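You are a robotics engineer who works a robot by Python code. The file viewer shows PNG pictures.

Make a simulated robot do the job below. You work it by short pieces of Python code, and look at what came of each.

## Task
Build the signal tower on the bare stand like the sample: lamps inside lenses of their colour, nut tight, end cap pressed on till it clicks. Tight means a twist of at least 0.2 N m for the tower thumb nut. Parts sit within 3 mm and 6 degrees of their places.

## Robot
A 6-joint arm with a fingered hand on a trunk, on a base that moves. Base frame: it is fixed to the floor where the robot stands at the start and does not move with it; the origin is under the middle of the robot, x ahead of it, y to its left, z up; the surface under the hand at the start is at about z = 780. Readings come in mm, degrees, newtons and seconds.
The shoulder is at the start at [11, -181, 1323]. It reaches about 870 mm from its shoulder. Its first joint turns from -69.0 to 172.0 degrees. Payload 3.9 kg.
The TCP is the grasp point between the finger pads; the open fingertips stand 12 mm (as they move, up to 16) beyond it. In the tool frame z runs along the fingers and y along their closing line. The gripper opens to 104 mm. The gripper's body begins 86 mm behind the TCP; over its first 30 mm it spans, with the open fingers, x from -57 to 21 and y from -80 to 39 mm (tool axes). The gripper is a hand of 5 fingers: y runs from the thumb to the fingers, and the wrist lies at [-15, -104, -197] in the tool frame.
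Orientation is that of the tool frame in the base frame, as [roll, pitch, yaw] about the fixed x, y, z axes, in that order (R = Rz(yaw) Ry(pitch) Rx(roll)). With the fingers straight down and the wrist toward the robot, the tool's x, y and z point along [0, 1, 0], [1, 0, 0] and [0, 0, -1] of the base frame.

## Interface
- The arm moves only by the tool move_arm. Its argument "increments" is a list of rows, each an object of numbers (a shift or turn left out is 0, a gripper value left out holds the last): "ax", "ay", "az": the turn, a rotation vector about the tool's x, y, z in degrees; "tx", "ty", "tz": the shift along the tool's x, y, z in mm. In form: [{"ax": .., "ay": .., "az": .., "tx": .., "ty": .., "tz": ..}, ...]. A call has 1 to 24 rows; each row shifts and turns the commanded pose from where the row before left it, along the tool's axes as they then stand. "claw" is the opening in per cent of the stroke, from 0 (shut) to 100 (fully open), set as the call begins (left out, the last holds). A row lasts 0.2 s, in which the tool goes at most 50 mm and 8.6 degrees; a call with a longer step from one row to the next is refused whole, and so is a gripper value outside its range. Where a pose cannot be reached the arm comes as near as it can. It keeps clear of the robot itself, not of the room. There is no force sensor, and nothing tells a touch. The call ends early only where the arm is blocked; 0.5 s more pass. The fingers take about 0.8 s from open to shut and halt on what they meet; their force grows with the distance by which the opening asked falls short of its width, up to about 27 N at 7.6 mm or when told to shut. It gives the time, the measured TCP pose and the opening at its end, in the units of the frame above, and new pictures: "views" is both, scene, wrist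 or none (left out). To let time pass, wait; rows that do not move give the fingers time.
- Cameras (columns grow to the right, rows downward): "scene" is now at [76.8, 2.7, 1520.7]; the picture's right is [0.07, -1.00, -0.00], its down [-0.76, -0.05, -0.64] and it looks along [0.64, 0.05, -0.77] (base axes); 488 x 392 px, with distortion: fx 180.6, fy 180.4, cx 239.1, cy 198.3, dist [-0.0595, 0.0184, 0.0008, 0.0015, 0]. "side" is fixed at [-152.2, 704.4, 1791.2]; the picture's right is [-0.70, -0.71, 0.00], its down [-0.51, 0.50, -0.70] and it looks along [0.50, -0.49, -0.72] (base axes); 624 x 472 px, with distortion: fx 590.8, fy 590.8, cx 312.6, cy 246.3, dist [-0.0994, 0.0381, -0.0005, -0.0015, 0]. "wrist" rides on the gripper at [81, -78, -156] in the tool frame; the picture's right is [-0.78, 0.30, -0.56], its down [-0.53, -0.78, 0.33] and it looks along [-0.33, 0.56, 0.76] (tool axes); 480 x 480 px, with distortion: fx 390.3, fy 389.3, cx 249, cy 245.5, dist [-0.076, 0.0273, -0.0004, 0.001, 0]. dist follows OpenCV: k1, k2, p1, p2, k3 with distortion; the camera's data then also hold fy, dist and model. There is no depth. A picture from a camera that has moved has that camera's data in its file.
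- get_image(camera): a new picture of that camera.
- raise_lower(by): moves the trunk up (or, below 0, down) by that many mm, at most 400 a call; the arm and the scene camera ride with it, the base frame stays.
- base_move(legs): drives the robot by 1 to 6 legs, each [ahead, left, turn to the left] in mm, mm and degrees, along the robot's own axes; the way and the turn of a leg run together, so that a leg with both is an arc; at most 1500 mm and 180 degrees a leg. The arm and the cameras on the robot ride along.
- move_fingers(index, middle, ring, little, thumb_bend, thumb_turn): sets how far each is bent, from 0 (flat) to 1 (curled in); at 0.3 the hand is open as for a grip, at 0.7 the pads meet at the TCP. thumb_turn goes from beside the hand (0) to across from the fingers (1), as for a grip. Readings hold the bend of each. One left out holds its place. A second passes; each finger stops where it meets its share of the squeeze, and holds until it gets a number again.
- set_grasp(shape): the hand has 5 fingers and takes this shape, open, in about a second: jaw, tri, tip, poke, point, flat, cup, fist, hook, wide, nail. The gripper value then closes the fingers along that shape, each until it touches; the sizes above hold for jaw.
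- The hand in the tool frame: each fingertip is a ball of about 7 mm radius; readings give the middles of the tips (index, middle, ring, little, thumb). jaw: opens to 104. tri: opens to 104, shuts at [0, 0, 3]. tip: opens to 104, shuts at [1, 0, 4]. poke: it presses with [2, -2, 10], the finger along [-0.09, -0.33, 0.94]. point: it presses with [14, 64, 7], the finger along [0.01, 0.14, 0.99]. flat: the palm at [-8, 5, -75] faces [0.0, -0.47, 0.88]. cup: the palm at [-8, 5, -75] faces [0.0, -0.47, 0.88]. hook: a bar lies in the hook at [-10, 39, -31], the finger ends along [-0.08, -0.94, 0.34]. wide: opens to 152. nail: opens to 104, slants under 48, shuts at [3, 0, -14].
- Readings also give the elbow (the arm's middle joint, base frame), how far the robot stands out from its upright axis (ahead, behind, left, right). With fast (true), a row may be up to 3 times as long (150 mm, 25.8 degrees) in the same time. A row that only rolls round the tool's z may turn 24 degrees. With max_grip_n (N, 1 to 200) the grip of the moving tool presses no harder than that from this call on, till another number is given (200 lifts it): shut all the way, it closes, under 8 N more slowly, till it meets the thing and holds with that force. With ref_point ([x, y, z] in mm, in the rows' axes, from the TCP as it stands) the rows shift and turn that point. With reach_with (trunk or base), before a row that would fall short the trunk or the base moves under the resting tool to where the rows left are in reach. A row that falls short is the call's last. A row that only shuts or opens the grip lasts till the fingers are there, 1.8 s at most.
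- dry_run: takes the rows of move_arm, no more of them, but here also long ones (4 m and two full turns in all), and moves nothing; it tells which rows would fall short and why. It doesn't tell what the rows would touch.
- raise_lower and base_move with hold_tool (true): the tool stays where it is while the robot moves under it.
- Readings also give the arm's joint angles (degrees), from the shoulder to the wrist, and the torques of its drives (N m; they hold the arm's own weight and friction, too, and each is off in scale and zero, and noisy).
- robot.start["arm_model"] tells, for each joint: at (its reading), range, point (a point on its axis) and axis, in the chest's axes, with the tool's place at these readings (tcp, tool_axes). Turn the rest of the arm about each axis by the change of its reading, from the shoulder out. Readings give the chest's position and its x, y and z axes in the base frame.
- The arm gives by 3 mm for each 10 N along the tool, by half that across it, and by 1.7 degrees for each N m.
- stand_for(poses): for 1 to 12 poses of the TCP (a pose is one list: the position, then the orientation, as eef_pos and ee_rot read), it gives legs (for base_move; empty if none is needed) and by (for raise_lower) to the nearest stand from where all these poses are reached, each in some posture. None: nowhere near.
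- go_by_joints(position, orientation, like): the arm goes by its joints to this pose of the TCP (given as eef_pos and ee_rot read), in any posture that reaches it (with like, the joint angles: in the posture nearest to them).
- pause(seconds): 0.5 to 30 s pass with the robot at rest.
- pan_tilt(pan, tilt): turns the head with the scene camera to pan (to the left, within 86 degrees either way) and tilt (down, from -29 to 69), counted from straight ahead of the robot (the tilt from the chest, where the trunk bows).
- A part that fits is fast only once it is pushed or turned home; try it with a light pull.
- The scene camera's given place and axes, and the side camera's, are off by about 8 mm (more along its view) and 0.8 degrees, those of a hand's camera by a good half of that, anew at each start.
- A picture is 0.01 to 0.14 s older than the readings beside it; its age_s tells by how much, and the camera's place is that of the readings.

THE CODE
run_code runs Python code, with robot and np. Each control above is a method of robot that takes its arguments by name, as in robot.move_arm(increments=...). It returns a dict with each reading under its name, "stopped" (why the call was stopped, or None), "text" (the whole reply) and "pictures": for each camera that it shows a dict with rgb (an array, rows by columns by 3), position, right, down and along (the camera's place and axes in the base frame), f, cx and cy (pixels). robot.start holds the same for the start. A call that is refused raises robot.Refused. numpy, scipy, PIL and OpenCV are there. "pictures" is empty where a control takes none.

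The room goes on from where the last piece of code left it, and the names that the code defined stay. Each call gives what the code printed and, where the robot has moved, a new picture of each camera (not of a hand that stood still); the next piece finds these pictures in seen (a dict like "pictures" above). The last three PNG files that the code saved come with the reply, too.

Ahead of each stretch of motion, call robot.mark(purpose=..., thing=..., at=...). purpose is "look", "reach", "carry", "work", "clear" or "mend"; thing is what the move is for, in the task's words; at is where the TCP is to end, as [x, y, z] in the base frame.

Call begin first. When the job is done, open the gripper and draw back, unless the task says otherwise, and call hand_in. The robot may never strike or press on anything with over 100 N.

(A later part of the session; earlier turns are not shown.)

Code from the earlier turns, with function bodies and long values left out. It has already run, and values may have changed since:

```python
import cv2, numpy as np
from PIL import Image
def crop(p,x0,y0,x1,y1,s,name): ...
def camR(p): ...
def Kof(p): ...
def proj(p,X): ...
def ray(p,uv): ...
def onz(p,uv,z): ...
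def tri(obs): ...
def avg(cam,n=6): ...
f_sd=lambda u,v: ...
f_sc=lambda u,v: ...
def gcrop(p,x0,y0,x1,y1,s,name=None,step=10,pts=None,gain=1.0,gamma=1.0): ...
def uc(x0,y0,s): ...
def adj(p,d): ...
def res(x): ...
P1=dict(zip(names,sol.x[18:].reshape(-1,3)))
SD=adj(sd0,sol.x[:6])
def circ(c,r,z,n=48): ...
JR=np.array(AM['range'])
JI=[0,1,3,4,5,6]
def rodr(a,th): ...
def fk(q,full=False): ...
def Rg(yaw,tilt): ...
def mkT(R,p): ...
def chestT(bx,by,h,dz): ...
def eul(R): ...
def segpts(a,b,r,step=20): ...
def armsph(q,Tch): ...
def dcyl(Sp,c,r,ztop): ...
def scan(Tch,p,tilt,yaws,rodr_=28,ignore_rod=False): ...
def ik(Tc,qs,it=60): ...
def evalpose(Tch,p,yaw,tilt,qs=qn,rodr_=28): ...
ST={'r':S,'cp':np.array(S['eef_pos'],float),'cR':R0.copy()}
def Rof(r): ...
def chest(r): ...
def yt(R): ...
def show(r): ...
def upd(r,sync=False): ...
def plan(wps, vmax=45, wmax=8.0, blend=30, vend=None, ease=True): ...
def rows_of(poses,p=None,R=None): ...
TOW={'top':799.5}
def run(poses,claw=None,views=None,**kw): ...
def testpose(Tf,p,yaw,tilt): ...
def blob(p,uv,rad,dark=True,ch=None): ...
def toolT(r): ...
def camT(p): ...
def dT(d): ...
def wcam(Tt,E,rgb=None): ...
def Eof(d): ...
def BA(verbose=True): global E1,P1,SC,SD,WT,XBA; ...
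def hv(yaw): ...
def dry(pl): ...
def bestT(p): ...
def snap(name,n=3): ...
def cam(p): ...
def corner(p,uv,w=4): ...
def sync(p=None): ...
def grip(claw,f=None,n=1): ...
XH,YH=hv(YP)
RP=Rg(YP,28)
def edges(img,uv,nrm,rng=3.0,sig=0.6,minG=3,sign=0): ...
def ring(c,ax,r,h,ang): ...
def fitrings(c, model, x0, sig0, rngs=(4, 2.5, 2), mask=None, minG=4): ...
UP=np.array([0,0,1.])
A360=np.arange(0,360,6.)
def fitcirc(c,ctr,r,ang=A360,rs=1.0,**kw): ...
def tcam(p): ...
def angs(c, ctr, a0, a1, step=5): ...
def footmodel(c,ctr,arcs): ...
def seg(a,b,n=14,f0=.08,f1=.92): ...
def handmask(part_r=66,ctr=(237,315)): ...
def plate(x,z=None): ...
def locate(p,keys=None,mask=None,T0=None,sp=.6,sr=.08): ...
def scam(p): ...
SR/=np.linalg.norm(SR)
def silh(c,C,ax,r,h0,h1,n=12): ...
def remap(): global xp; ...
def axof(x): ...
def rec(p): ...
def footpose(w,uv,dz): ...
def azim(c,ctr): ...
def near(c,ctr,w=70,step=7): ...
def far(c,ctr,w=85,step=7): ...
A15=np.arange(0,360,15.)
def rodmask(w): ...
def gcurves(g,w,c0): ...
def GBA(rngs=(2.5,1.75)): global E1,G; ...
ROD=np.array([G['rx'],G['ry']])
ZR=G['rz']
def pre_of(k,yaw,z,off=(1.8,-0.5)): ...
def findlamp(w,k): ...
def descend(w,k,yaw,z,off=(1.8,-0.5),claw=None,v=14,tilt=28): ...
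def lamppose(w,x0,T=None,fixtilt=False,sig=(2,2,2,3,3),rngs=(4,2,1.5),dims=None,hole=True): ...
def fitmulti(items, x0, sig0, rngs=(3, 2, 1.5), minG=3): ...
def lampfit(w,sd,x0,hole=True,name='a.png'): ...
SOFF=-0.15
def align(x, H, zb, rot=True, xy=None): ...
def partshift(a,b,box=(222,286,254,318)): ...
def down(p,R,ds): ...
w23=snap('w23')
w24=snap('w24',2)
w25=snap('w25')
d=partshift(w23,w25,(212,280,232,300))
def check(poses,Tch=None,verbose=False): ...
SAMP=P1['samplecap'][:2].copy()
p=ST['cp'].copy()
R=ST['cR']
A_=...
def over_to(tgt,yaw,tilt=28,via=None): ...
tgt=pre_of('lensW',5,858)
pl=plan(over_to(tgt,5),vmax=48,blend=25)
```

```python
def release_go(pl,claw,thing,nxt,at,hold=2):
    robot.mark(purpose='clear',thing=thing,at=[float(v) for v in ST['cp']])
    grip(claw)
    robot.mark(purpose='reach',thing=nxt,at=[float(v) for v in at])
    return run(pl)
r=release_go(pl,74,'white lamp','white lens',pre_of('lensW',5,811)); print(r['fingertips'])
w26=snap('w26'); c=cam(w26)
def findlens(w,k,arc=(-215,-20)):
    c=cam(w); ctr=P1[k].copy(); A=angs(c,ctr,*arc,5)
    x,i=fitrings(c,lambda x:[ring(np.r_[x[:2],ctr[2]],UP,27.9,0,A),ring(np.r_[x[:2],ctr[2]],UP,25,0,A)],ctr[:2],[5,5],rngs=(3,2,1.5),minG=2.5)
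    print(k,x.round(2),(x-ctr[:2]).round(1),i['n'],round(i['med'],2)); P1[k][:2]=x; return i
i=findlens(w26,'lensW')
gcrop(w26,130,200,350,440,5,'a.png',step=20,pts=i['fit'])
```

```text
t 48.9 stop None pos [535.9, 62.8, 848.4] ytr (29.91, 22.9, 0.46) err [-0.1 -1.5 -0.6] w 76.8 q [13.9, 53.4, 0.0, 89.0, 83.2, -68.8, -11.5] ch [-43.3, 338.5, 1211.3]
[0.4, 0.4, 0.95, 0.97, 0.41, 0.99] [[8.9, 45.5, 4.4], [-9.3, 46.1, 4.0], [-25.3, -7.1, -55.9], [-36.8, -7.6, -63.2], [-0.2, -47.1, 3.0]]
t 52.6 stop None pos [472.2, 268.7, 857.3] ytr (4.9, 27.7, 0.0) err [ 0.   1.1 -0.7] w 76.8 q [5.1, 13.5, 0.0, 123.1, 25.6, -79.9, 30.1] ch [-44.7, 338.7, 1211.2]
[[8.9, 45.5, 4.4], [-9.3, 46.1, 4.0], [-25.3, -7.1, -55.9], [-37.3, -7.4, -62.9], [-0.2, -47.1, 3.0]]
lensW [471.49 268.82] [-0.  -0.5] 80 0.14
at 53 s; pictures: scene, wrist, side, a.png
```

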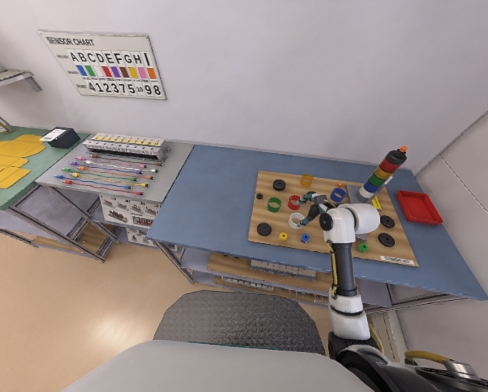

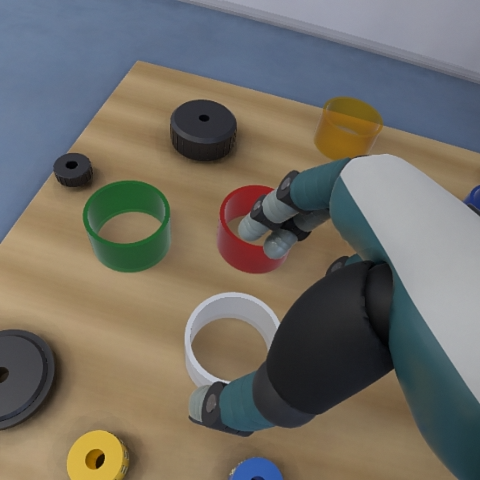

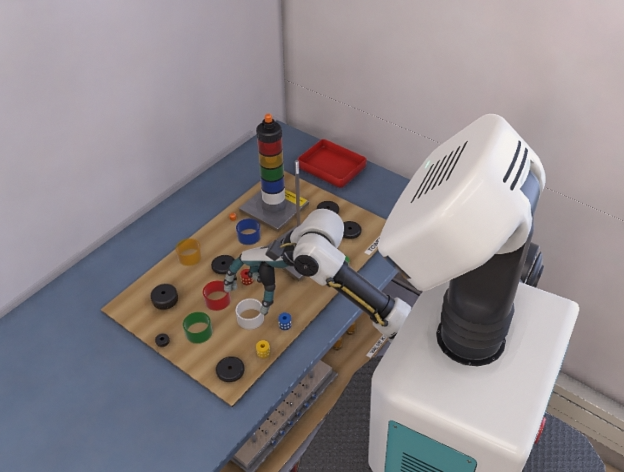

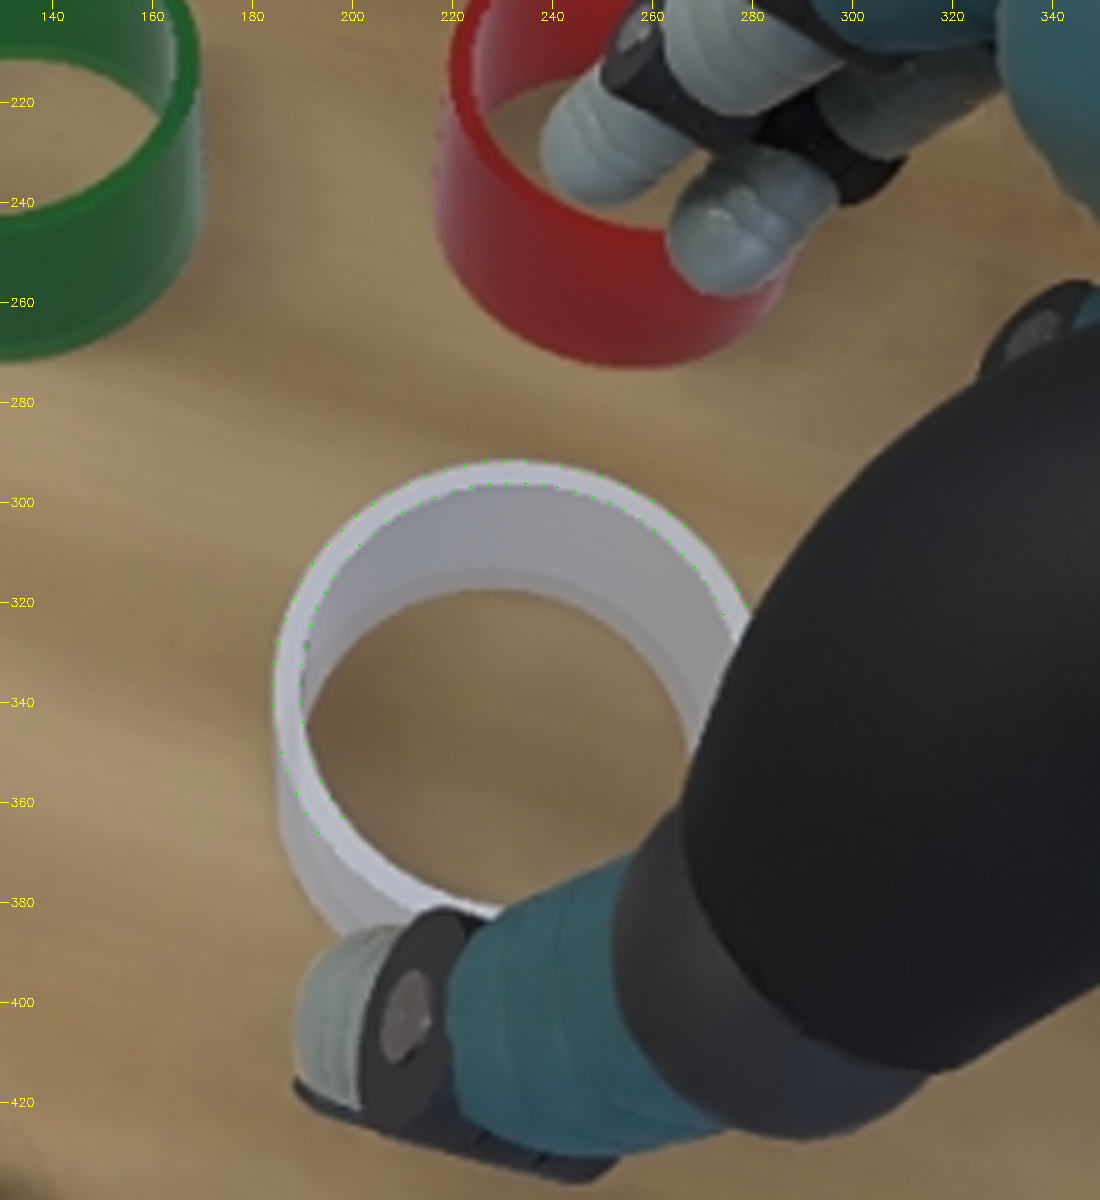

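```python
r=descend(w26,'lensW',5,811,(1.8,-0.8),claw=66,v=14)
w27=snap('w27',2); r=grip(0,5); w28=snap('w28')
def lensfit(w,x0,name=None,sig=(2,2,2,3,3),arc=(-215,-25),rngs=(3,2,1.5),T=None):
    T=w.get('TL',w['T']) if T is None else T; c=wcam(T,E1,w['rgb']); ctr=np.array(x0[:3],float)
    A=angs(c,ctr,arc[0],-105,5); A2=angs(c,ctr,-55,arc[1],5); Ai=angs(c,ctr,-250,-105,5); Ai2=angs(c,ctr,-60,-10,5); Ab=angs(c,ctr,-170,-108,5); Ab2=angs(c,ctr,-55,-15,5); Ao=angs(c,ctr,132,160,4)
    def m(x):
        ax=axof(x); C=x[:3]; return [ring(C,ax,27.9,0,A),ring(C,ax,27.9,0,A2),ring(C,ax,24.9,0,Ai),ring(C,ax,24.9,0,Ai2),ring(C,ax,24.9,-32,Ab),ring(C,ax,24.9,-32,Ab2),ring(C,ax,27.9,-32,Ao)]
    x,i=fitrings(c,m,x0[:5],sig,rngs=rngs,minG=2.5); ax=axof(x); b=x[:3]-32*ax
    print('lens',x.round(2),'rel',(x[:3]-T[:3,3]).round(2),i['n'],round(i['med'],2),i['sd'].round(2),'bottom-rod',(b-np.r_[ROD,0]).round(2),'tilt xh,y',np.degrees(ax@XH).round(2),np.degrees(ax@YH).round(2))
    w['im']=gcrop(w,165,230,310,390,5,pts=i['fit']); return x
xa=lensfit(w27,[*P1['lensW'],0,0]); xb=lensfit(w28,[*P1['lensW'],0,0])
Image.fromarray(np.hstack([w27['im'],w28['im']])).save('a.png')
def inhand(x,w):
    T=w.get('TL',w['T']); return T[:3,:3].T@(x[:3]-T[:3,3]),T[:3,:3].T@axof(x)
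def predict(ih,T):
    C=T[:3,:3]@ih[0]+T[:3,3]; a=T[:3,:3]@ih[1]; return np.r_[C,np.degrees(np.arctan(a[:2]/a[2]))]
def from_left(yaw,top,lift=45):
    p=ST['cp'].copy()
    return [(p+[0,0,lift],ST['cR'],25),(np.r_[0.3*np.array([555,150])+0.7*p[:2],1020],Rg(0.2*30+0.8*yaw,28)),([555,150,top[2]+10],Rg(0.75*30+0.25*yaw,28)),(top+[0,0,6],RP,35)]
ih=inhand(xb,w28); rel=RP@ih[0]
top=np.r_[ROD,ZR+32+10]-rel; seat=np.r_[ROD,826.3+32+9]-rel
wps=from_left(5,top)+[(top-[0,0,50],RP,25),(seat+[0,0,20],RP,35),(seat,RP,15)]
pl=plan(wps,blend=10); check(pl,verbose=True); dry(pl)
```

```text
t 53.7 stop None pos [473.8, 266.5, 812.4] ytr (4.9, 27.7, 0.0) err [1.3 1.2 1.2] w 67.5 q [2.3, 12.5, 0.0, 117.4, 25.3, -72.3, 26.4] ch [-44.6, 338.7, 1211.2]
t 55.3 stop None pos [473.7, 266.7, 812.6] ytr (4.85, 27.8, -0.09) err [1.2 1.4 1.4] w 50.5 q [2.3, 12.5, 0.0, 117.4, 25.3, -72.3, 26.4] ch [-44.6, 338.6, 1211.2]
[0.5, 0.51, 0.98, 0.99, 0.5, 1.0] [[9.1, 31.4, 3.4], [-9.0, 31.4, 4.3], [-25.3, -7.3, -59.9], [-35.9, -7.6, -66.1], [-0.4, -34.5, 3.0]]
lens [4.7198e+02 2.6907e+02 8.2050e+02 1.0000e-02 2.0000e-02] rel [-1.47  2.12  7.68] 99 0.06 [0.08 0.05 0.15 0.09 0.1 ] bottom-rod [-62.69 201.81 788.5 ] tilt xh,y 0.01 0.02
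lens [ 4.7373e+02  2.6996e+02  8.1458e+02 -4.5000e+00 -6.5000e-01] rel [0.35 2.82 1.54] 47 0.16 [0.12 0.11 0.27 0.15 0.19] bottom-rod [-58.42 203.07 782.68] tilt xh,y 1.69 -4.22
[473. 265. 828.] (5.0, 28.0, 0.0) [  3.  14.   0. 119.  27. -74.  28.] [  0.  25. 108.  99. 223. 819.]
[473. 265. 853.] (5.04, 28.0, 0.0) [  4.  15.   0. 122.  27. -78.  30.] [  0.  22. 107. 111. 223. 823.]
[477. 259. 886.] (5.91, 28.0, 0.0) [  7.  19.   0. 125.  31. -82.  34.] [  0.  19.  98. 123. 215. 834.]
[484. 250. 929.] (7.23, 28.0, 0.0) [ 11.  26.   0. 127.  38. -85.  38.] [  0.  17.  90. 143. 203. 857.]
[490. 241. 973.] (8.56, 28.0, 0.0) [ 16.  33.   0. 128.  45. -88.  43.] [  0.  16.  81. 172. 192. 887.]
[ 497.  231. 1016.] (9.97, 28.0, 0.0) [ 22.  39.   0. 128.  53. -90.  46.] [  0.  16.  72. 206. 179. 921.]
[ 516.  205. 1047.] (14.37, 28.0, 0.0) [ 28.  47.   0. 122.  65. -87.  41.] [  0.  22.  61. 228. 149. 964.]
[ 535.  177. 1076.] (19.09, 28.0, -0.0) [ 35.  50.   0. 113.  74. -90.  33.] [  0.  25.  72. 247. 125. 991.]
[ 553.  149. 1103.] (23.61, 28.0, 0.0) [ 44.  50.   0. 103.  78. -96.  24.] [   0.   19.   70.  265.  110. 1012.]
[ 547.  115. 1104.] (26.27, 28.0, 0.0) [ 43.  56.   0.  99.  86. -94.  18.] [   0.   21.   50.  263.   93. 1031.]
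[ 539.   81. 1102.] (28.76, 28.0, 0.0) [ 41.  61.   0.  95.  92. -93.  12.] [   0.   22.   45.  258.   83. 1049.]
[ 536.   65. 1087.] (30.0, 28.0, 0.0) [ 38.  64.   0.  93.  96. -90.   7.] [   0.   25.   39.  242.   74. 1055.]
[ 536.   65. 1062.] (30.0, 28.0, 0.0) [ 33.  65.   0.  94.  96. -86.   6.] [   0.   29.   33.  217.   65. 1051.]
[ 536.   65. 1036.] (30.0, 28.0, 0.0) [ 29.  65.   0.  94.  97. -83.   3.] [   0.   32.   33.  191.   57. 1044.]
[ 536.   65. 1001.] (30.0, 28.0, 0.0) [ 25.  65.   0.  93.  96. -79.   1.] [   0.   36.   20.  156.   55. 1033.]
[536.  65. 966.] (30.0, 28.0, 0.0) [ 22.  63.   0.  92.  94. -76.  -2.] [   0.   39.   17.  121.   55. 1017.]
[536.  65. 931.] (30.0, 28.0, 0.0) [ 20.  60.   0.  90.  92. -75.  -5.] [  0.  40.  17.  87.  55. 999.]
[536.  65. 898.] (30.0, 28.0, 0.0) [ 18.  57.   0.  88.  90. -74.  -9.] [  0.  41.  17.  54.  55. 981.]
[536.  65. 879.] (30.0, 28.0, 0.0) [ 18.  55.   0.  86.  89. -73. -11.] [  0.  42.  17.  37.  55. 971.]
[536.  65. 866.] (30.0, 28.0, 0.0) [ 18.  53.   0.  84.  88. -73. -12.] [  0.  42.  17.  25.  55. 963.]
rows 20 ikerr 0.0 margin/rod/tower/sample/armz [ 16.  17.  25.  55. 819.] q2 12.0 65.0 dqmax 12.0 qend [ 18.  53.   0.  84.  88. -73. -12.]
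at 55 s; pictures: scene, wrist, side, a.png
```

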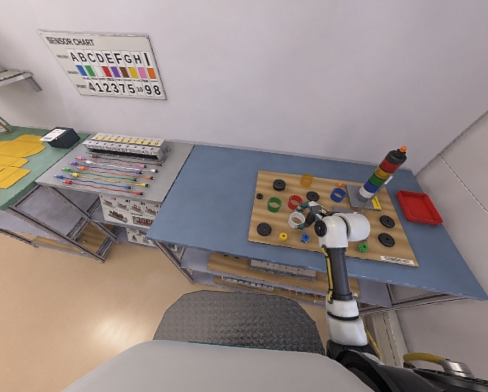

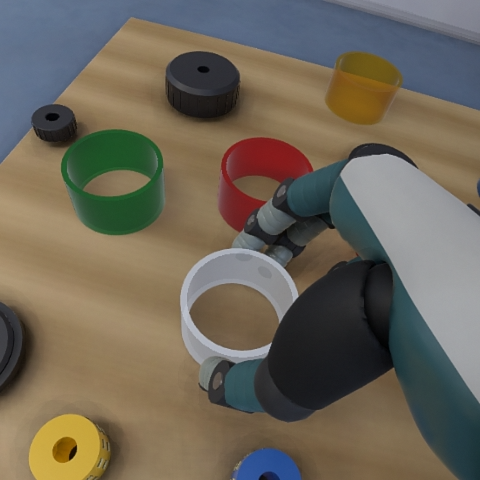

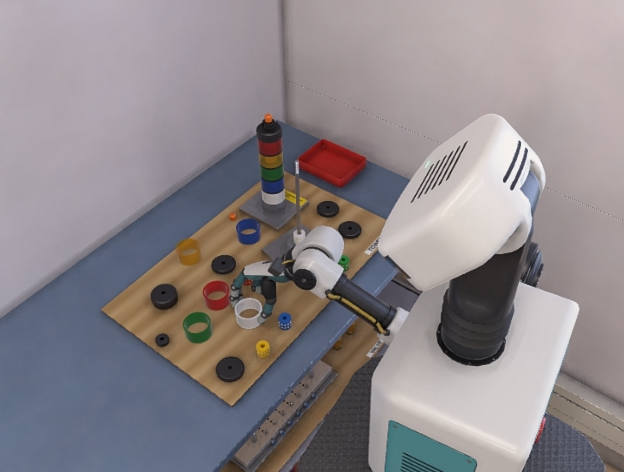

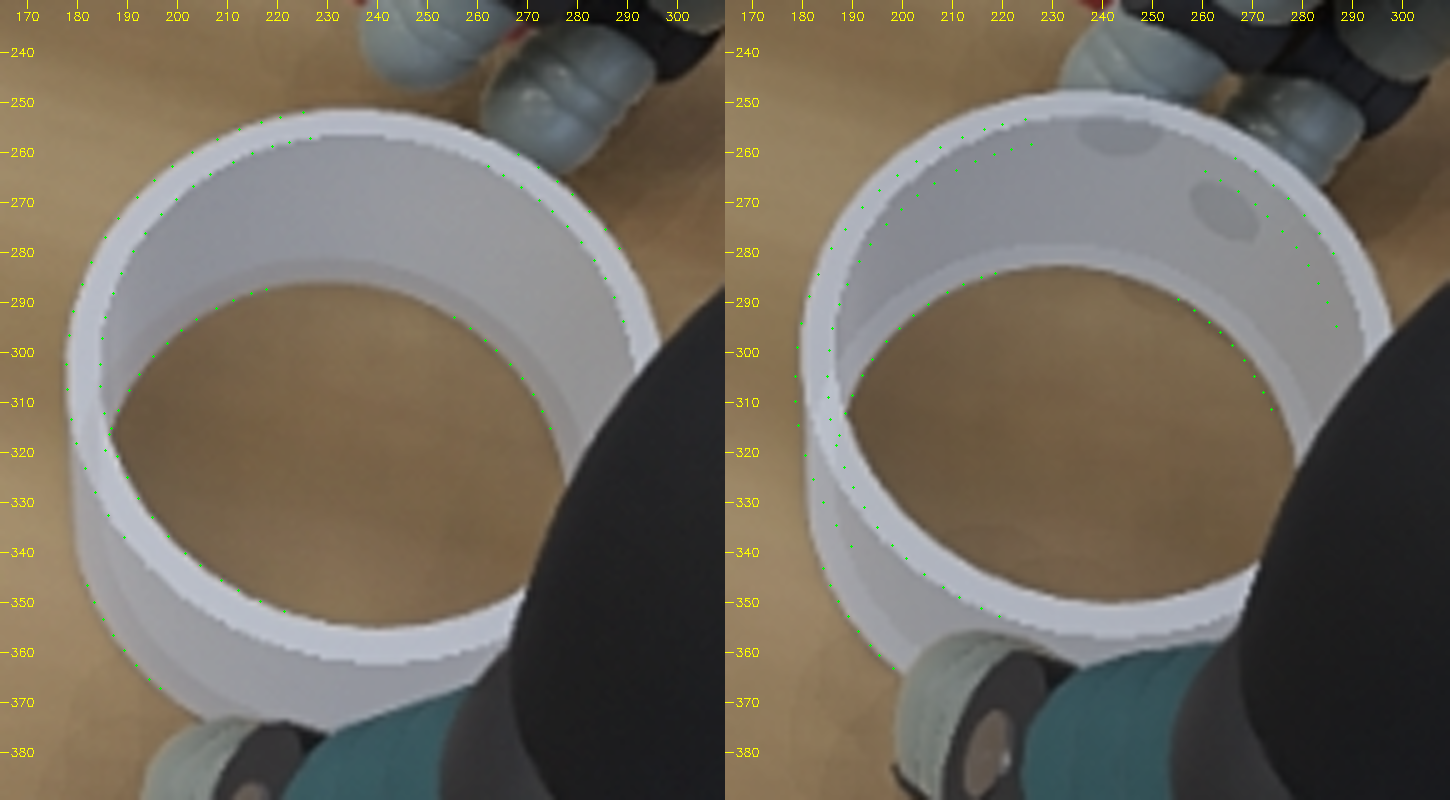

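```python
def coarse(c,m,x0,span=5,step=0.5,zs=(0,)):
    img=cv2.GaussianBlur(c['rgb'].astype(np.float32),(0,0),0.9); gx=cv2.Sobel(img,cv2.CV_32F,1,0)/8; gy=cv2.Sobel(img,cv2.CV_32F,0,1)/8
    Ls=m(np.array(x0,float)); N=[]
    for L in Ls:
        u=proj(c,L); t=np.gradient(u,axis=0); t/=np.linalg.norm(t,axis=1,keepdims=True); N.append(np.c_[t[:,1],-t[:,0]])
    N=np.vstack(N); Pn=np.vstack(Ls); best=(-1,None); g=np.arange(-span,span+.01,step)
    for dz in zs:
      for dx in g:
        for dy in g:
            u=np.clip(proj(c,Pn+[dx,dy,dz]).round().astype(int),0,np.array(img.shape[1::-1])-1)
            v=np.linalg.norm(gx[u[:,1],u[:,0]]*N[:,:1]+gy[u[:,1],u[:,0]]*N[:,1:],axis=1); s=np.sqrt(v).sum()
            if s>best[0]: best=(s,(dx,dy,dz))
    x=np.array(x0,float); x[:3]+=best[1]; return x
def lensfit(w,x0,sig=(2,2,2,3,3),arc=(-215,-25),rngs=(2.5,2,1.5),T=None,span=4,zs=(0,),bottom=True):
    T=w.get('TL',w['T']) if T is None else T; c=wcam(T,E1,w['rgb']); ctr=np.array(x0[:3],float)
    A=angs(c,ctr,arc[0],-105,5); A2=angs(c,ctr,-55,arc[1],5); Ai=angs(c,ctr,-300,-105,5); Ai2=angs(c,ctr,-60,-10,5); Ab=angs(c,ctr,-170,-108,5); Ab2=angs(c,ctr,-55,-15,5); Ao=angs(c,ctr,132,160,4)
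    def m(x):
        ax=axof(x); C=x[:3]; L=[ring(C,ax,27.9,0,A),ring(C,ax,27.9,0,A2),ring(C,ax,24.9,0,Ai),ring(C,ax,24.9,0,Ai2)]
        return L+([ring(C,ax,24.9,-32,Ab),ring(C,ax,24.9,-32,Ab2),ring(C,ax,27.9,-32,Ao)] if bottom else [])
    x0=coarse(c,m,x0[:5],span,zs=zs)
    x,i=fitrings(c,m,x0,sig,rngs=rngs,minG=2.5); ax=axof(x); b=x[:3]-32*ax
    print('lens',x.round(2),'rel',(x[:3]-T[:3,3]).round(2),i['n'],round(i['med'],2),i['sd'].round(2),'bottom-rod',(b-np.r_[ROD,0]).round(2),'tilt xh,y',np.degrees(ax@XH).round(2),np.degrees(ax@YH).round(2))
    w['im']=gcrop(w,165,230,310,390,5,pts=i['fit']); return x
xb=lensfit(w28,[*P1['lensW'],0,0]); assert abs(xb[2]-820.3)<1.5
ih=inhand(xb,w28); rel=RP@ih[0]
top=np.r_[ROD,ZR+32+10]-rel; seat=np.r_[ROD,826.3+32+10]-rel
pl=plan(from_left(5,top)+[(top-[0,0,50],RP,25),(seat+[0,0,20],RP,35),(seat,RP,15)],blend=10); check(pl); dry(pl)
robot.mark(purpose='carry',thing='white lens over the white lamp onto the foot',at=[float(v) for v in seat-[0,0,10]])
r=run(pl); print(r['fingertips'])
w29=snap('w29'); T=locate(w29,mask=handmask(72,(237,310))); rec(w29)
x=lensfit(w29,predict(ih,T),span=3); Image.fromarray(np.hstack([w28['im'],w29['im']])).save('a.png')
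```

```text
lens [4.7427e+02 2.6946e+02 8.2065e+02 1.6000e-01 1.7000e-01] rel [0.89 2.32 7.61] 109 0.07 [0.06 0.04 0.14 0.08 0.09] bottom-rod [-60.48 202.1  788.65] tilt xh,y 0.07 0.23
rows 20 ikerr 0.0 margin/rod/tower/sample/armz [ 16.  16.  21.  56. 819.] q2 12.0 66.0 dqmax 12.0 qend [ 18.  53.   0.  84.  88. -73. -13.]
t 59.8 stop None pos [535.2, 65.7, 861.0] ytr (29.91, 28.0, 0.18) err [0.4 0.9 0.3] w 50.2 q [16.6, 53.6, 0.0, 85.7, 87.9, -71.9, -11.7] ch [-44.5, 337.8, 1210.7]
[[9.1, 31.4, 3.4], [-9.0, 31.4, 4.3], [-24.9, -5.9, -63.6], [-36.6, -6.8, -69.4], [-0.4, -34.5, 3.0]]
locate [ 0.2   0.06  0.33 -0.02  0.09 -0.01] n 231 med 0.08 sd [0.06 0.04 0.09] -> [535.48  65.56 860.32]
bias [534.8  64.8 860.7] [ 0.65  0.75 -0.36] rot [ 0.15 -0.16 -0.11] [9.56, 13.09, -0.12, 4.57, -0.1, 0.57, -0.01]
lens [ 5.3508e+02  6.7960e+01  8.6751e+02 -4.7000e-01 -3.0000e-02] rel [-0.4  2.4  7.2] 109 0.08 [0.05 0.06 0.14 0.08 0.09] bottom-rod [6.8000e-01 7.1000e-01 8.3552e+02] tilt xh,y 0.21 -0.43
at 60 s; pictures: scene, wrist, side, a.png
```

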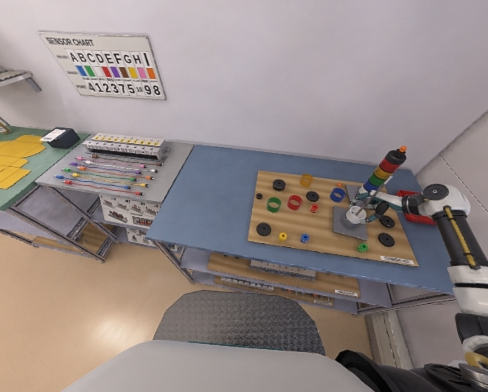

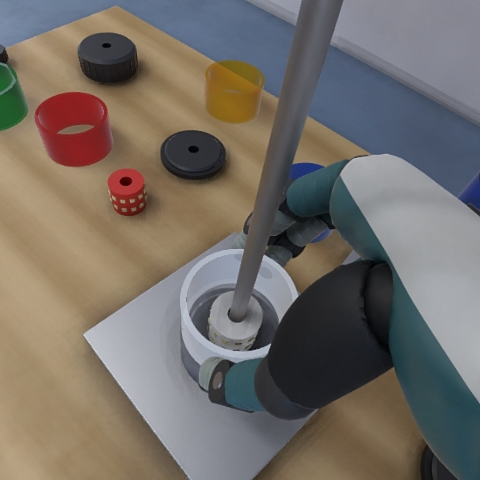

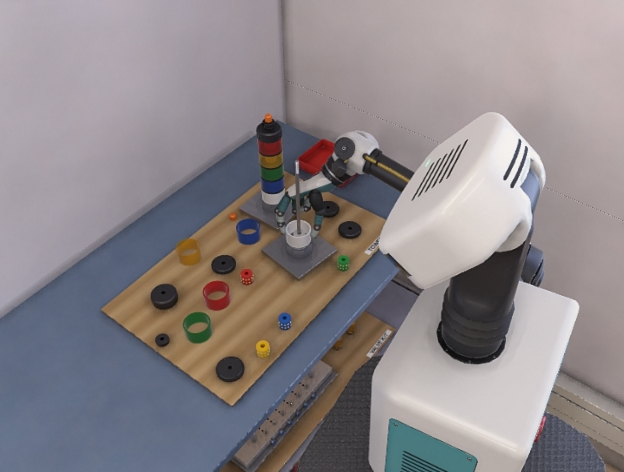

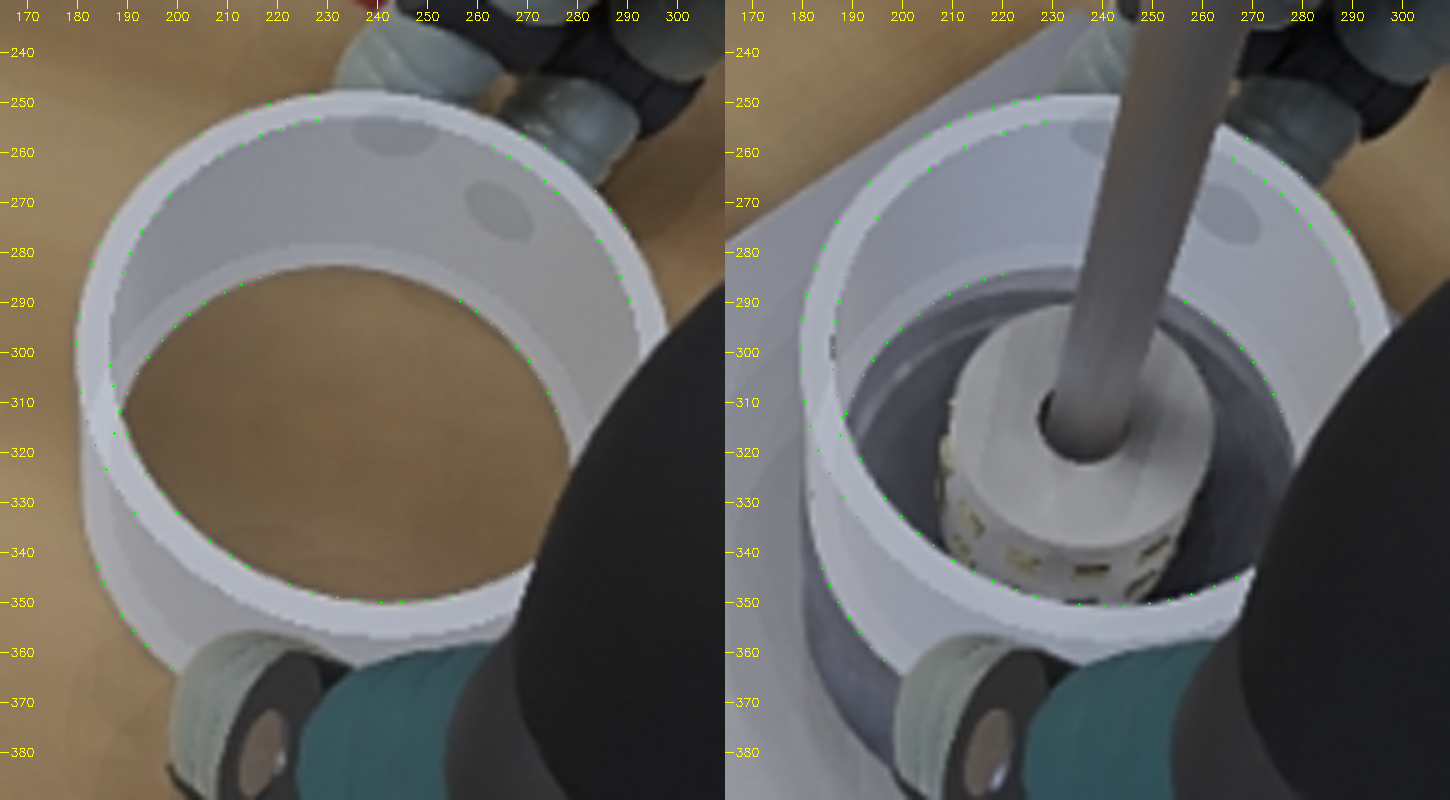

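```python
p,R=align(x,32,825.7,rot=False,xy=ROD+0.4*XH[:2])
run([(p+[0,0,d],R) for d in (7.5,4.5,2,0)])
w30=snap('w30',2); T=locate(w30,mask=handmask(72,(237,310))); rec(w30); x=lensfit(w30,predict(ih,T),span=2,bottom=False)
robot.mark(purpose='clear',thing='white lens',at=[float(v) for v in ST['cp']])
grip(74)
w31=snap('w31'); T=locate(w31,mask=handmask(72,(237,310))); x=lensfit(w31,[*ROD,858.3,0,0],span=2,bottom=False)
Image.fromarray(np.hstack([w30['im'],w31['im']])).save('a.png')
sd=avg('side',3); gcrop(sd,260,190,340,280,10,'b.png',gamma=.8)
```

```text
t 60.9 stop None pos [534.6, 64.4, 850.8] ytr (29.91, 28.0, 0.18) err [ 0.6 -0.  -0.1] w 50.0 q [16.5, 52.8, 0.0, 84.5, 87.5, -71.7, -12.9] ch [-44.6, 337.8, 1210.7]
locate [-0.23  0.55 -0.25 -0.07  0.02  0.04] n 236 med 0.07 sd [0.05 0.04 0.09] -> [535.28  64.4  851.32]
bias [534.   64.4 850.9] [ 1.32 -0.04  0.45] rot [ 0.16 -0.16 -0.11] [10.07, 13.63, -0.07, 4.0, -0.08, 0.4, -0.02]
lens [ 5.3502e+02  6.6580e+01  8.5856e+02  3.2000e-01 -1.4600e+00] rel [-0.25  2.18  7.24] 80 0.09 [0.11 0.11 0.32 0.32 0.25] bottom-rod [1.8000e-01 1.4000e-01 8.2657e+02] tilt xh,y -1.43 -0.45
t 62.2 stop None pos [534.7, 64.4, 850.9] ytr (29.86, 27.8, 0.27) err [ 0.7 -0.   0. ] w 80.1 q [16.5, 52.8, 0.0, 84.5, 87.5, -71.7, -12.9] ch [-44.6, 337.8, 1210.7]
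[0.4, 0.41, 0.96, 0.97, 0.39, 0.99] [[8.8, 46.2, 4.2], [-9.2, 45.8, 3.6], [-25.0, -6.8, -55.9], [-36.7, -8.1, -62.6], [0.1, -46.9, 2.9]]
locate [-0.31  0.52 -0.36 -0.02  0.09  0.05] n 237 med 0.07 sd [0.05 0.04 0.09] -> [535.37  64.28 851.47]
lens [5.3460e+02 6.7330e+01 8.5813e+02 5.0000e-02 1.1000e-01] rel [-0.77  3.05  6.66] 81 0.09 [0.11 0.12 0.33 0.33 0.24] bottom-rod [-9.0000e-02  1.0000e-02  8.2613e+02] tilt xh,y 0.07 0.1
at 62 s; pictures: scene, wrist, side, a.png, b.png
```

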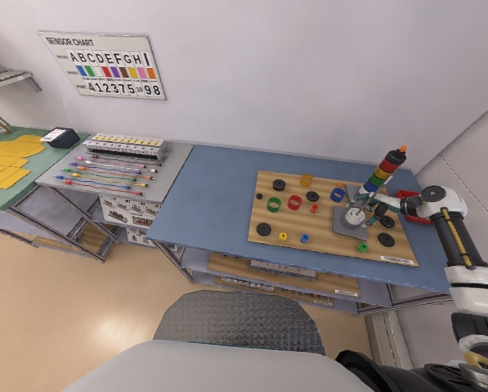

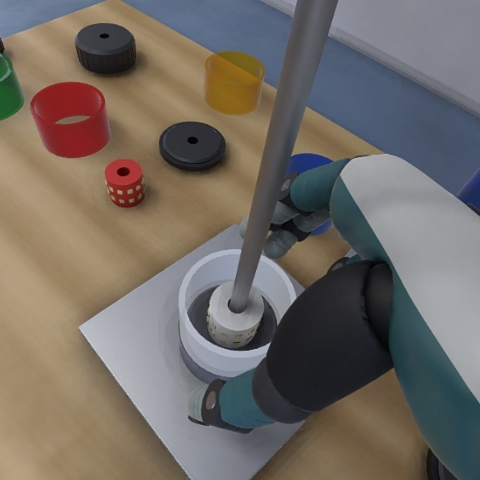

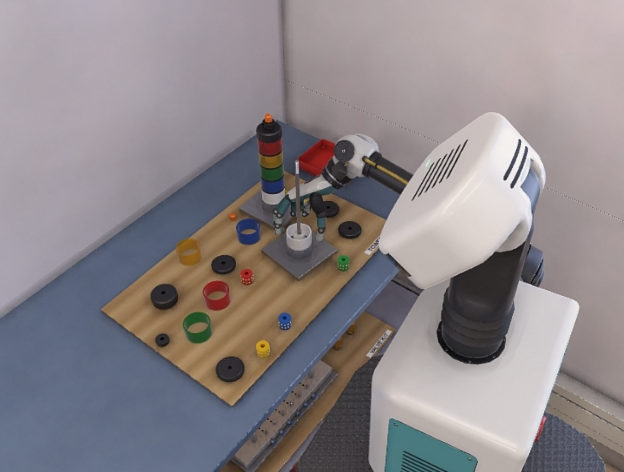

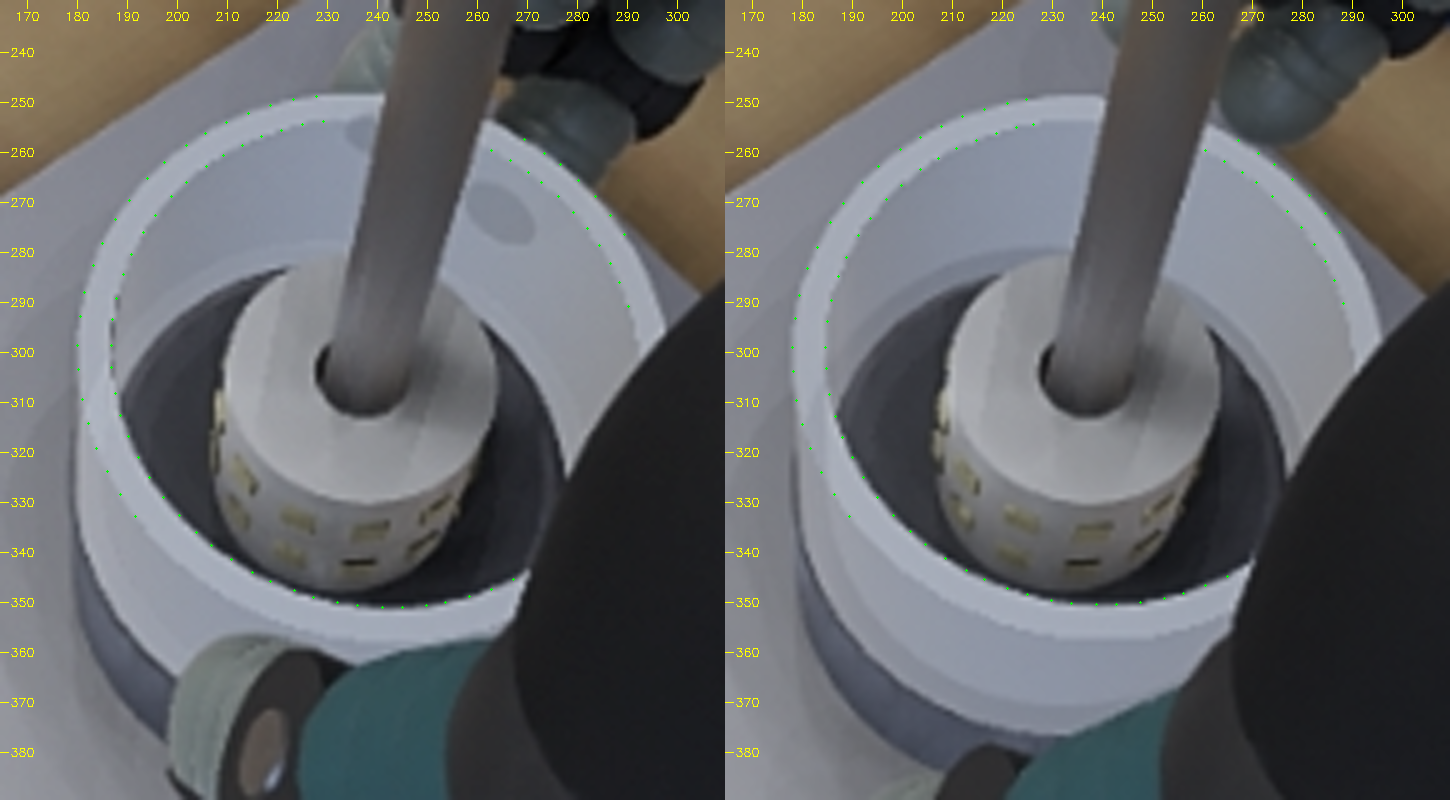

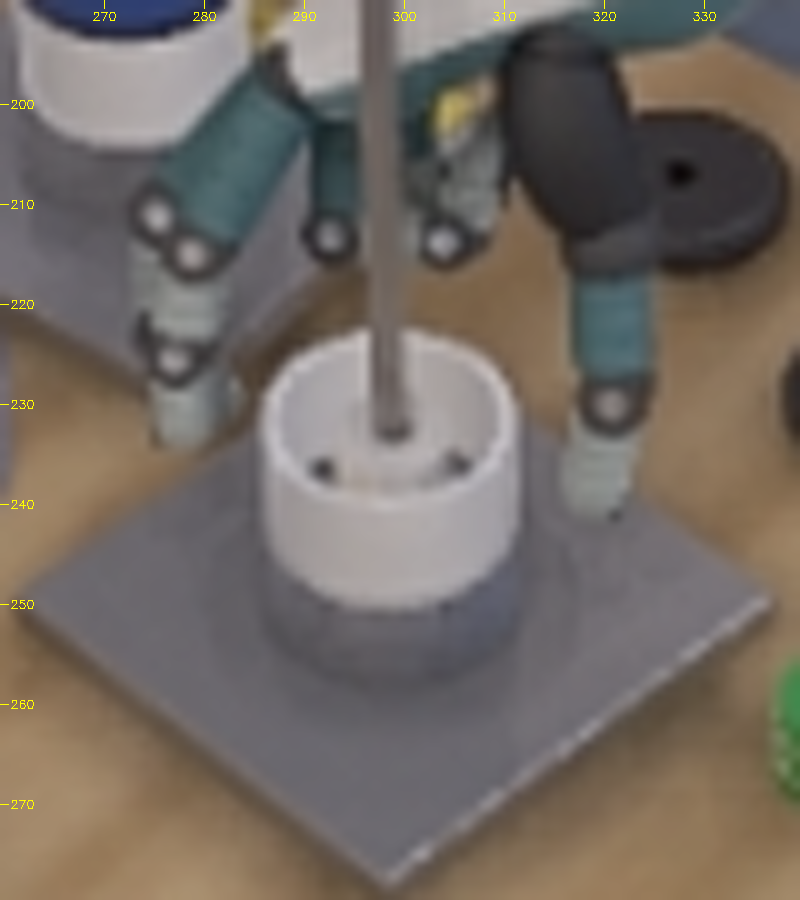

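```python
TOW['top']=858.3
p=ST['cp'].copy(); tgt=pre_of('d3',30,835,(2.5,0))
pl=plan([(p+[0,0,25]-20*XH,RP,22),(p+[0,0,32]-58*XH-8*YH,RP,35),(tgt+[5,10,22],RP),(tgt,RP,20)],blend=14); check(pl); dry(pl)
robot.mark(purpose='reach',thing='black divider disc',at=[float(v) for v in pre_of('d3',30,799,(2.5,0))])
run(pl)
r=robot.set_grasp(shape='tip'); upd(r); print(r['bend'],r['fingertips'])
w32=snap('w32'); c=cam(w32)
def finddisc(w,k):
    c=cam(w); ctr=P1[k].copy(); A=angs(c,ctr,-200,-20,5)
    m=lambda x:[ring(np.r_[x[:2],ctr[2]],UP,4.4,0,A15),ring(np.r_[x[:2],ctr[2]],UP,27.9,-3,A)]
    x0=coarse(c,m,ctr,5); x,i=fitrings(c,m,x0[:2],[5,5],rngs=(2.5,1.5),minG=2)
    print(k,x.round(2),(x-ctr[:2]).round(1),i['n'],round(i['med'],2)); P1[k][:2]=x; return i
i=finddisc(w32,'d3'); gcrop(w32,130,190,350,470,4,'a.png',step=20,pts=i['fit'],gamma=.7)
```

```text
rows 7 ikerr 0.0 margin/rod/tower/sample/armz [ 35.  25.   8.  39. 939.] q2 53.0 62.0 dqmax 8.0 qend [ 19.  61.   0.  59. 101. -79. -37.]
t 64.2 stop None pos [503.4, -72.4, 833.8] ytr (29.86, 28.0, 0.26) err [ 0.3 -1.6 -1.2] w 80.2 q [17.4, 61.7, 0.0, 61.2, 102.3, -77.0, -36.3] ch [-42.7, 337.0, 1211.2]
t 65.1 stop None pos [503.5, -72.2, 834.0] ytr (29.86, 28.0, 0.26) err [ 0.4 -1.4 -1. ] w 98.0 q [17.4, 61.7, 0.0, 61.2, 102.2, -77.0, -36.2] ch [-42.7, 337.0, 1211.2]
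[0.3, 0.9, 0.95, 0.96, 0.34, 0.98] [[1.1, 57.6, 1.3], [-8.7, -3.1, -42.1], [-25.1, -6.0, -55.6], [-36.7, -8.1, -62.6], [-0.1, -59.3, 2.1]]
d3 [500.69 -67.88] [-1.1  0.8] 61 0.09
at 65 s; pictures: scene, wrist, side, a.png
```

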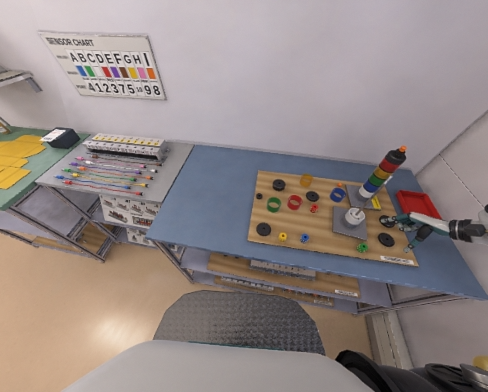

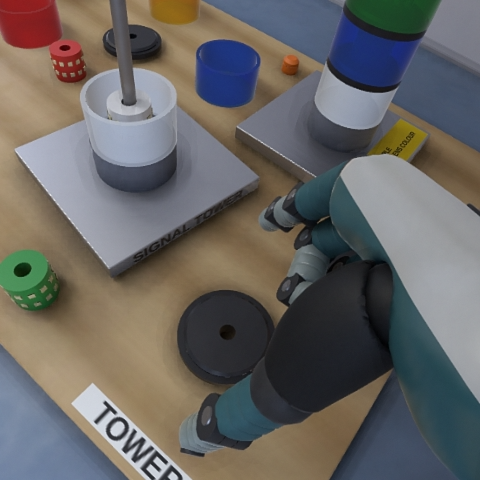

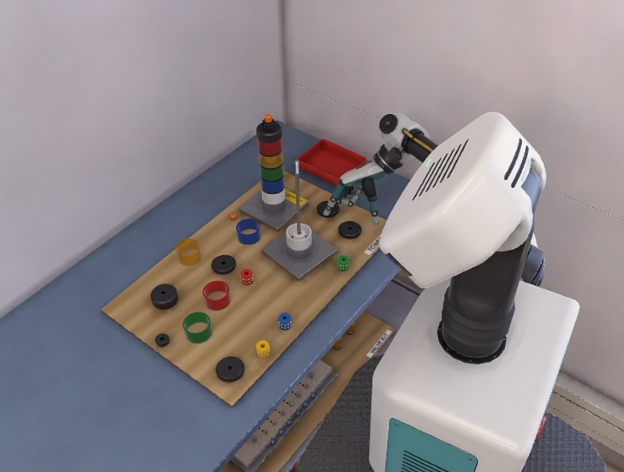

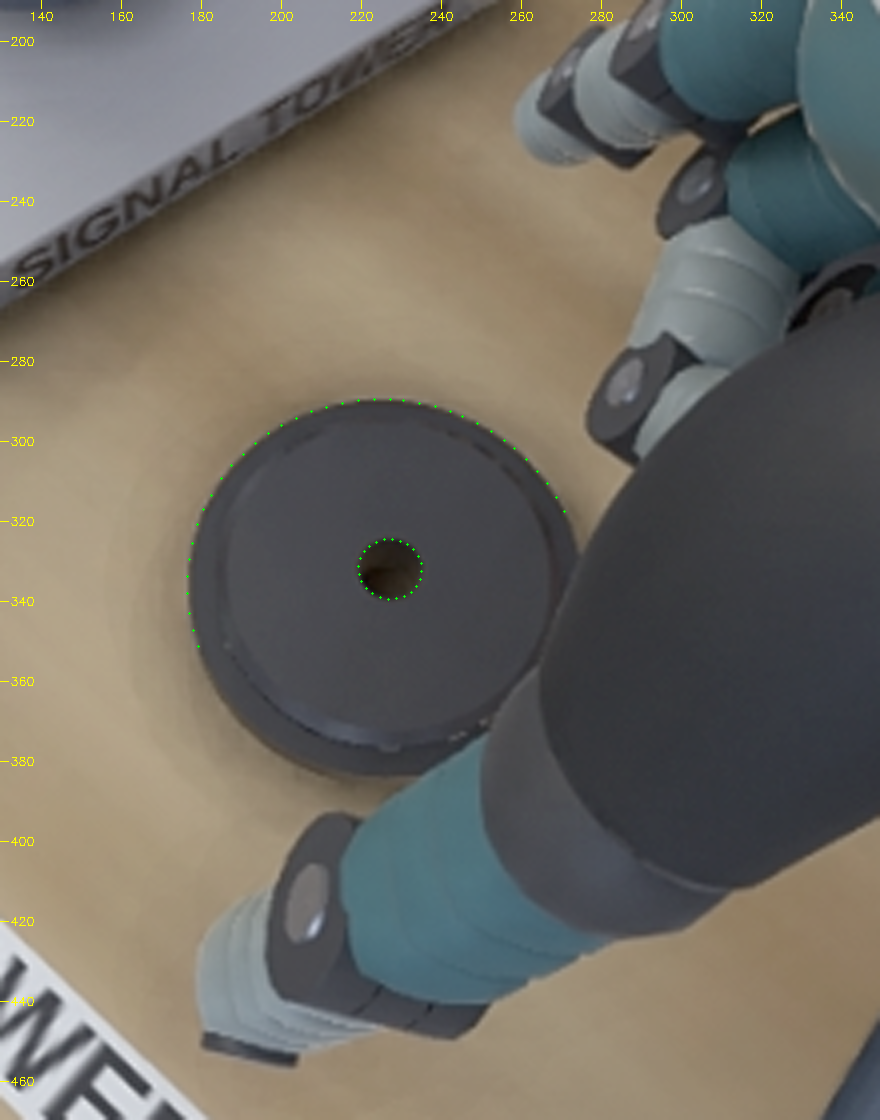

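```python
def discfit(w,x0,sig=(2,2,2,3,3),span=3,zs=(0,),hole=True,T=None,sd=None,rngs=(2.5,2,1.5)):
    T=w.get('TL',w['T']) if T is None else T; c=wcam(T,E1,w['rgb']); ctr=np.array(x0[:3],float)
    A=angs(c,ctr,-195,-92,4); A2=angs(c,ctr,-58,-15,4); Ab=angs(c,ctr,128,160,4)
    def m(x):
        ax=axof(x); C=x[:3]; L=[ring(C,ax,RD,-3,A),ring(C,ax,RD,-3,A2),ring(C,ax,RD,-8,Ab)]
        return L+([ring(C,ax,4.47,0,A360)] if hole else [])
    x0=coarse(c,m,x0[:5],span,zs=zs); items=[(c,m,.3,1)]
    if sd is not None:
        cs=scam(sd); An=near(cs,ctr,50,5); Af=far(cs,ctr,45,6)
        def ms(x):
            ax=axof(x); C=x[:3]+x[5]*np.array(SD['down'])+SOFF*SR; return [ring(C,ax,RD,-8,An),ring(C,ax,22.5,0,Af)]
        items.append((cs,ms,.3,.6))
    x,i=fitmulti(items,[*x0,-0.5],[*sig,.7],rngs=rngs,minG=2); ax=axof(x); b=x[:3]-11*ax
    print('disc',x.round(2),'rel',(x[:3]-T[:3,3]).round(2),i['n'],round(i['med']*.3,2),i['sd'].round(2),'bottom-rod',(b-np.r_[ROD,0]).round(2),'tilt xh,y',np.degrees(ax@XH).round(2),np.degrees(ax@YH).round(2))
    w['im']=gcrop(w,160,235,305,395,5,pts=proj(c,np.vstack(m(x))),gamma=.6)
    if sd is not None:
        u=proj(cs,x[:3])[0].astype(int); w['im']=np.hstack([w['im'],gcrop(sd,u[0]-25,u[1]-20,u[0]+25,u[1]+30,16,gamma=.6,pts=proj(cs,np.vstack(ms(x))))])
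    return x
RD=27.9
r=descend(w32,'d3',30,802,(2.2,0),claw=70,v=12); print(r['fingertips'])
w33=snap('w33'); x=discfit(w33,[*P1['d3'],0,0],sig=(2,2,2,.1,.1)); Image.fromarray(w33['im']).save('a.png')
d=x[:3]-w33['T'][:3,3]; print('xh,y,z',d@XH,d@YH,d[2])
```

```text
t 66.3 stop None pos [504.1, -68.0, 801.6] ytr (29.86, 28.0, 0.26) err [ 2.3  1.  -0.8] w 71.4 q [20.8, 57.1, 0.0, 55.2, 97.8, -77.9, -40.5] ch [-42.6, 337.1, 1211.2]
[[0.7, 42.2, 4.1], [-8.8, -3.3, -47.8], [-25.3, -6.6, -56.3], [-36.7, -8.1, -62.6], [0.0, -43.3, 3.4]]
disc [ 5.0135e+02 -6.6650e+01  7.9927e+02 -1.0000e-02 -1.0000e-02 -5.0000e-01] rel [-2.92  1.33 -2.41] 103 0.09 [0.07 0.07 0.2  0.09 0.09 0.7 ] bottom-rod [ -33.31 -133.9   788.27] tilt xh,y -0.0 -0.01
xh,y,z 2.6161316602823077 -1.8613910273625818 -2.4055519904471794
at 66 s; pictures: scene, wrist, side, a.png
```

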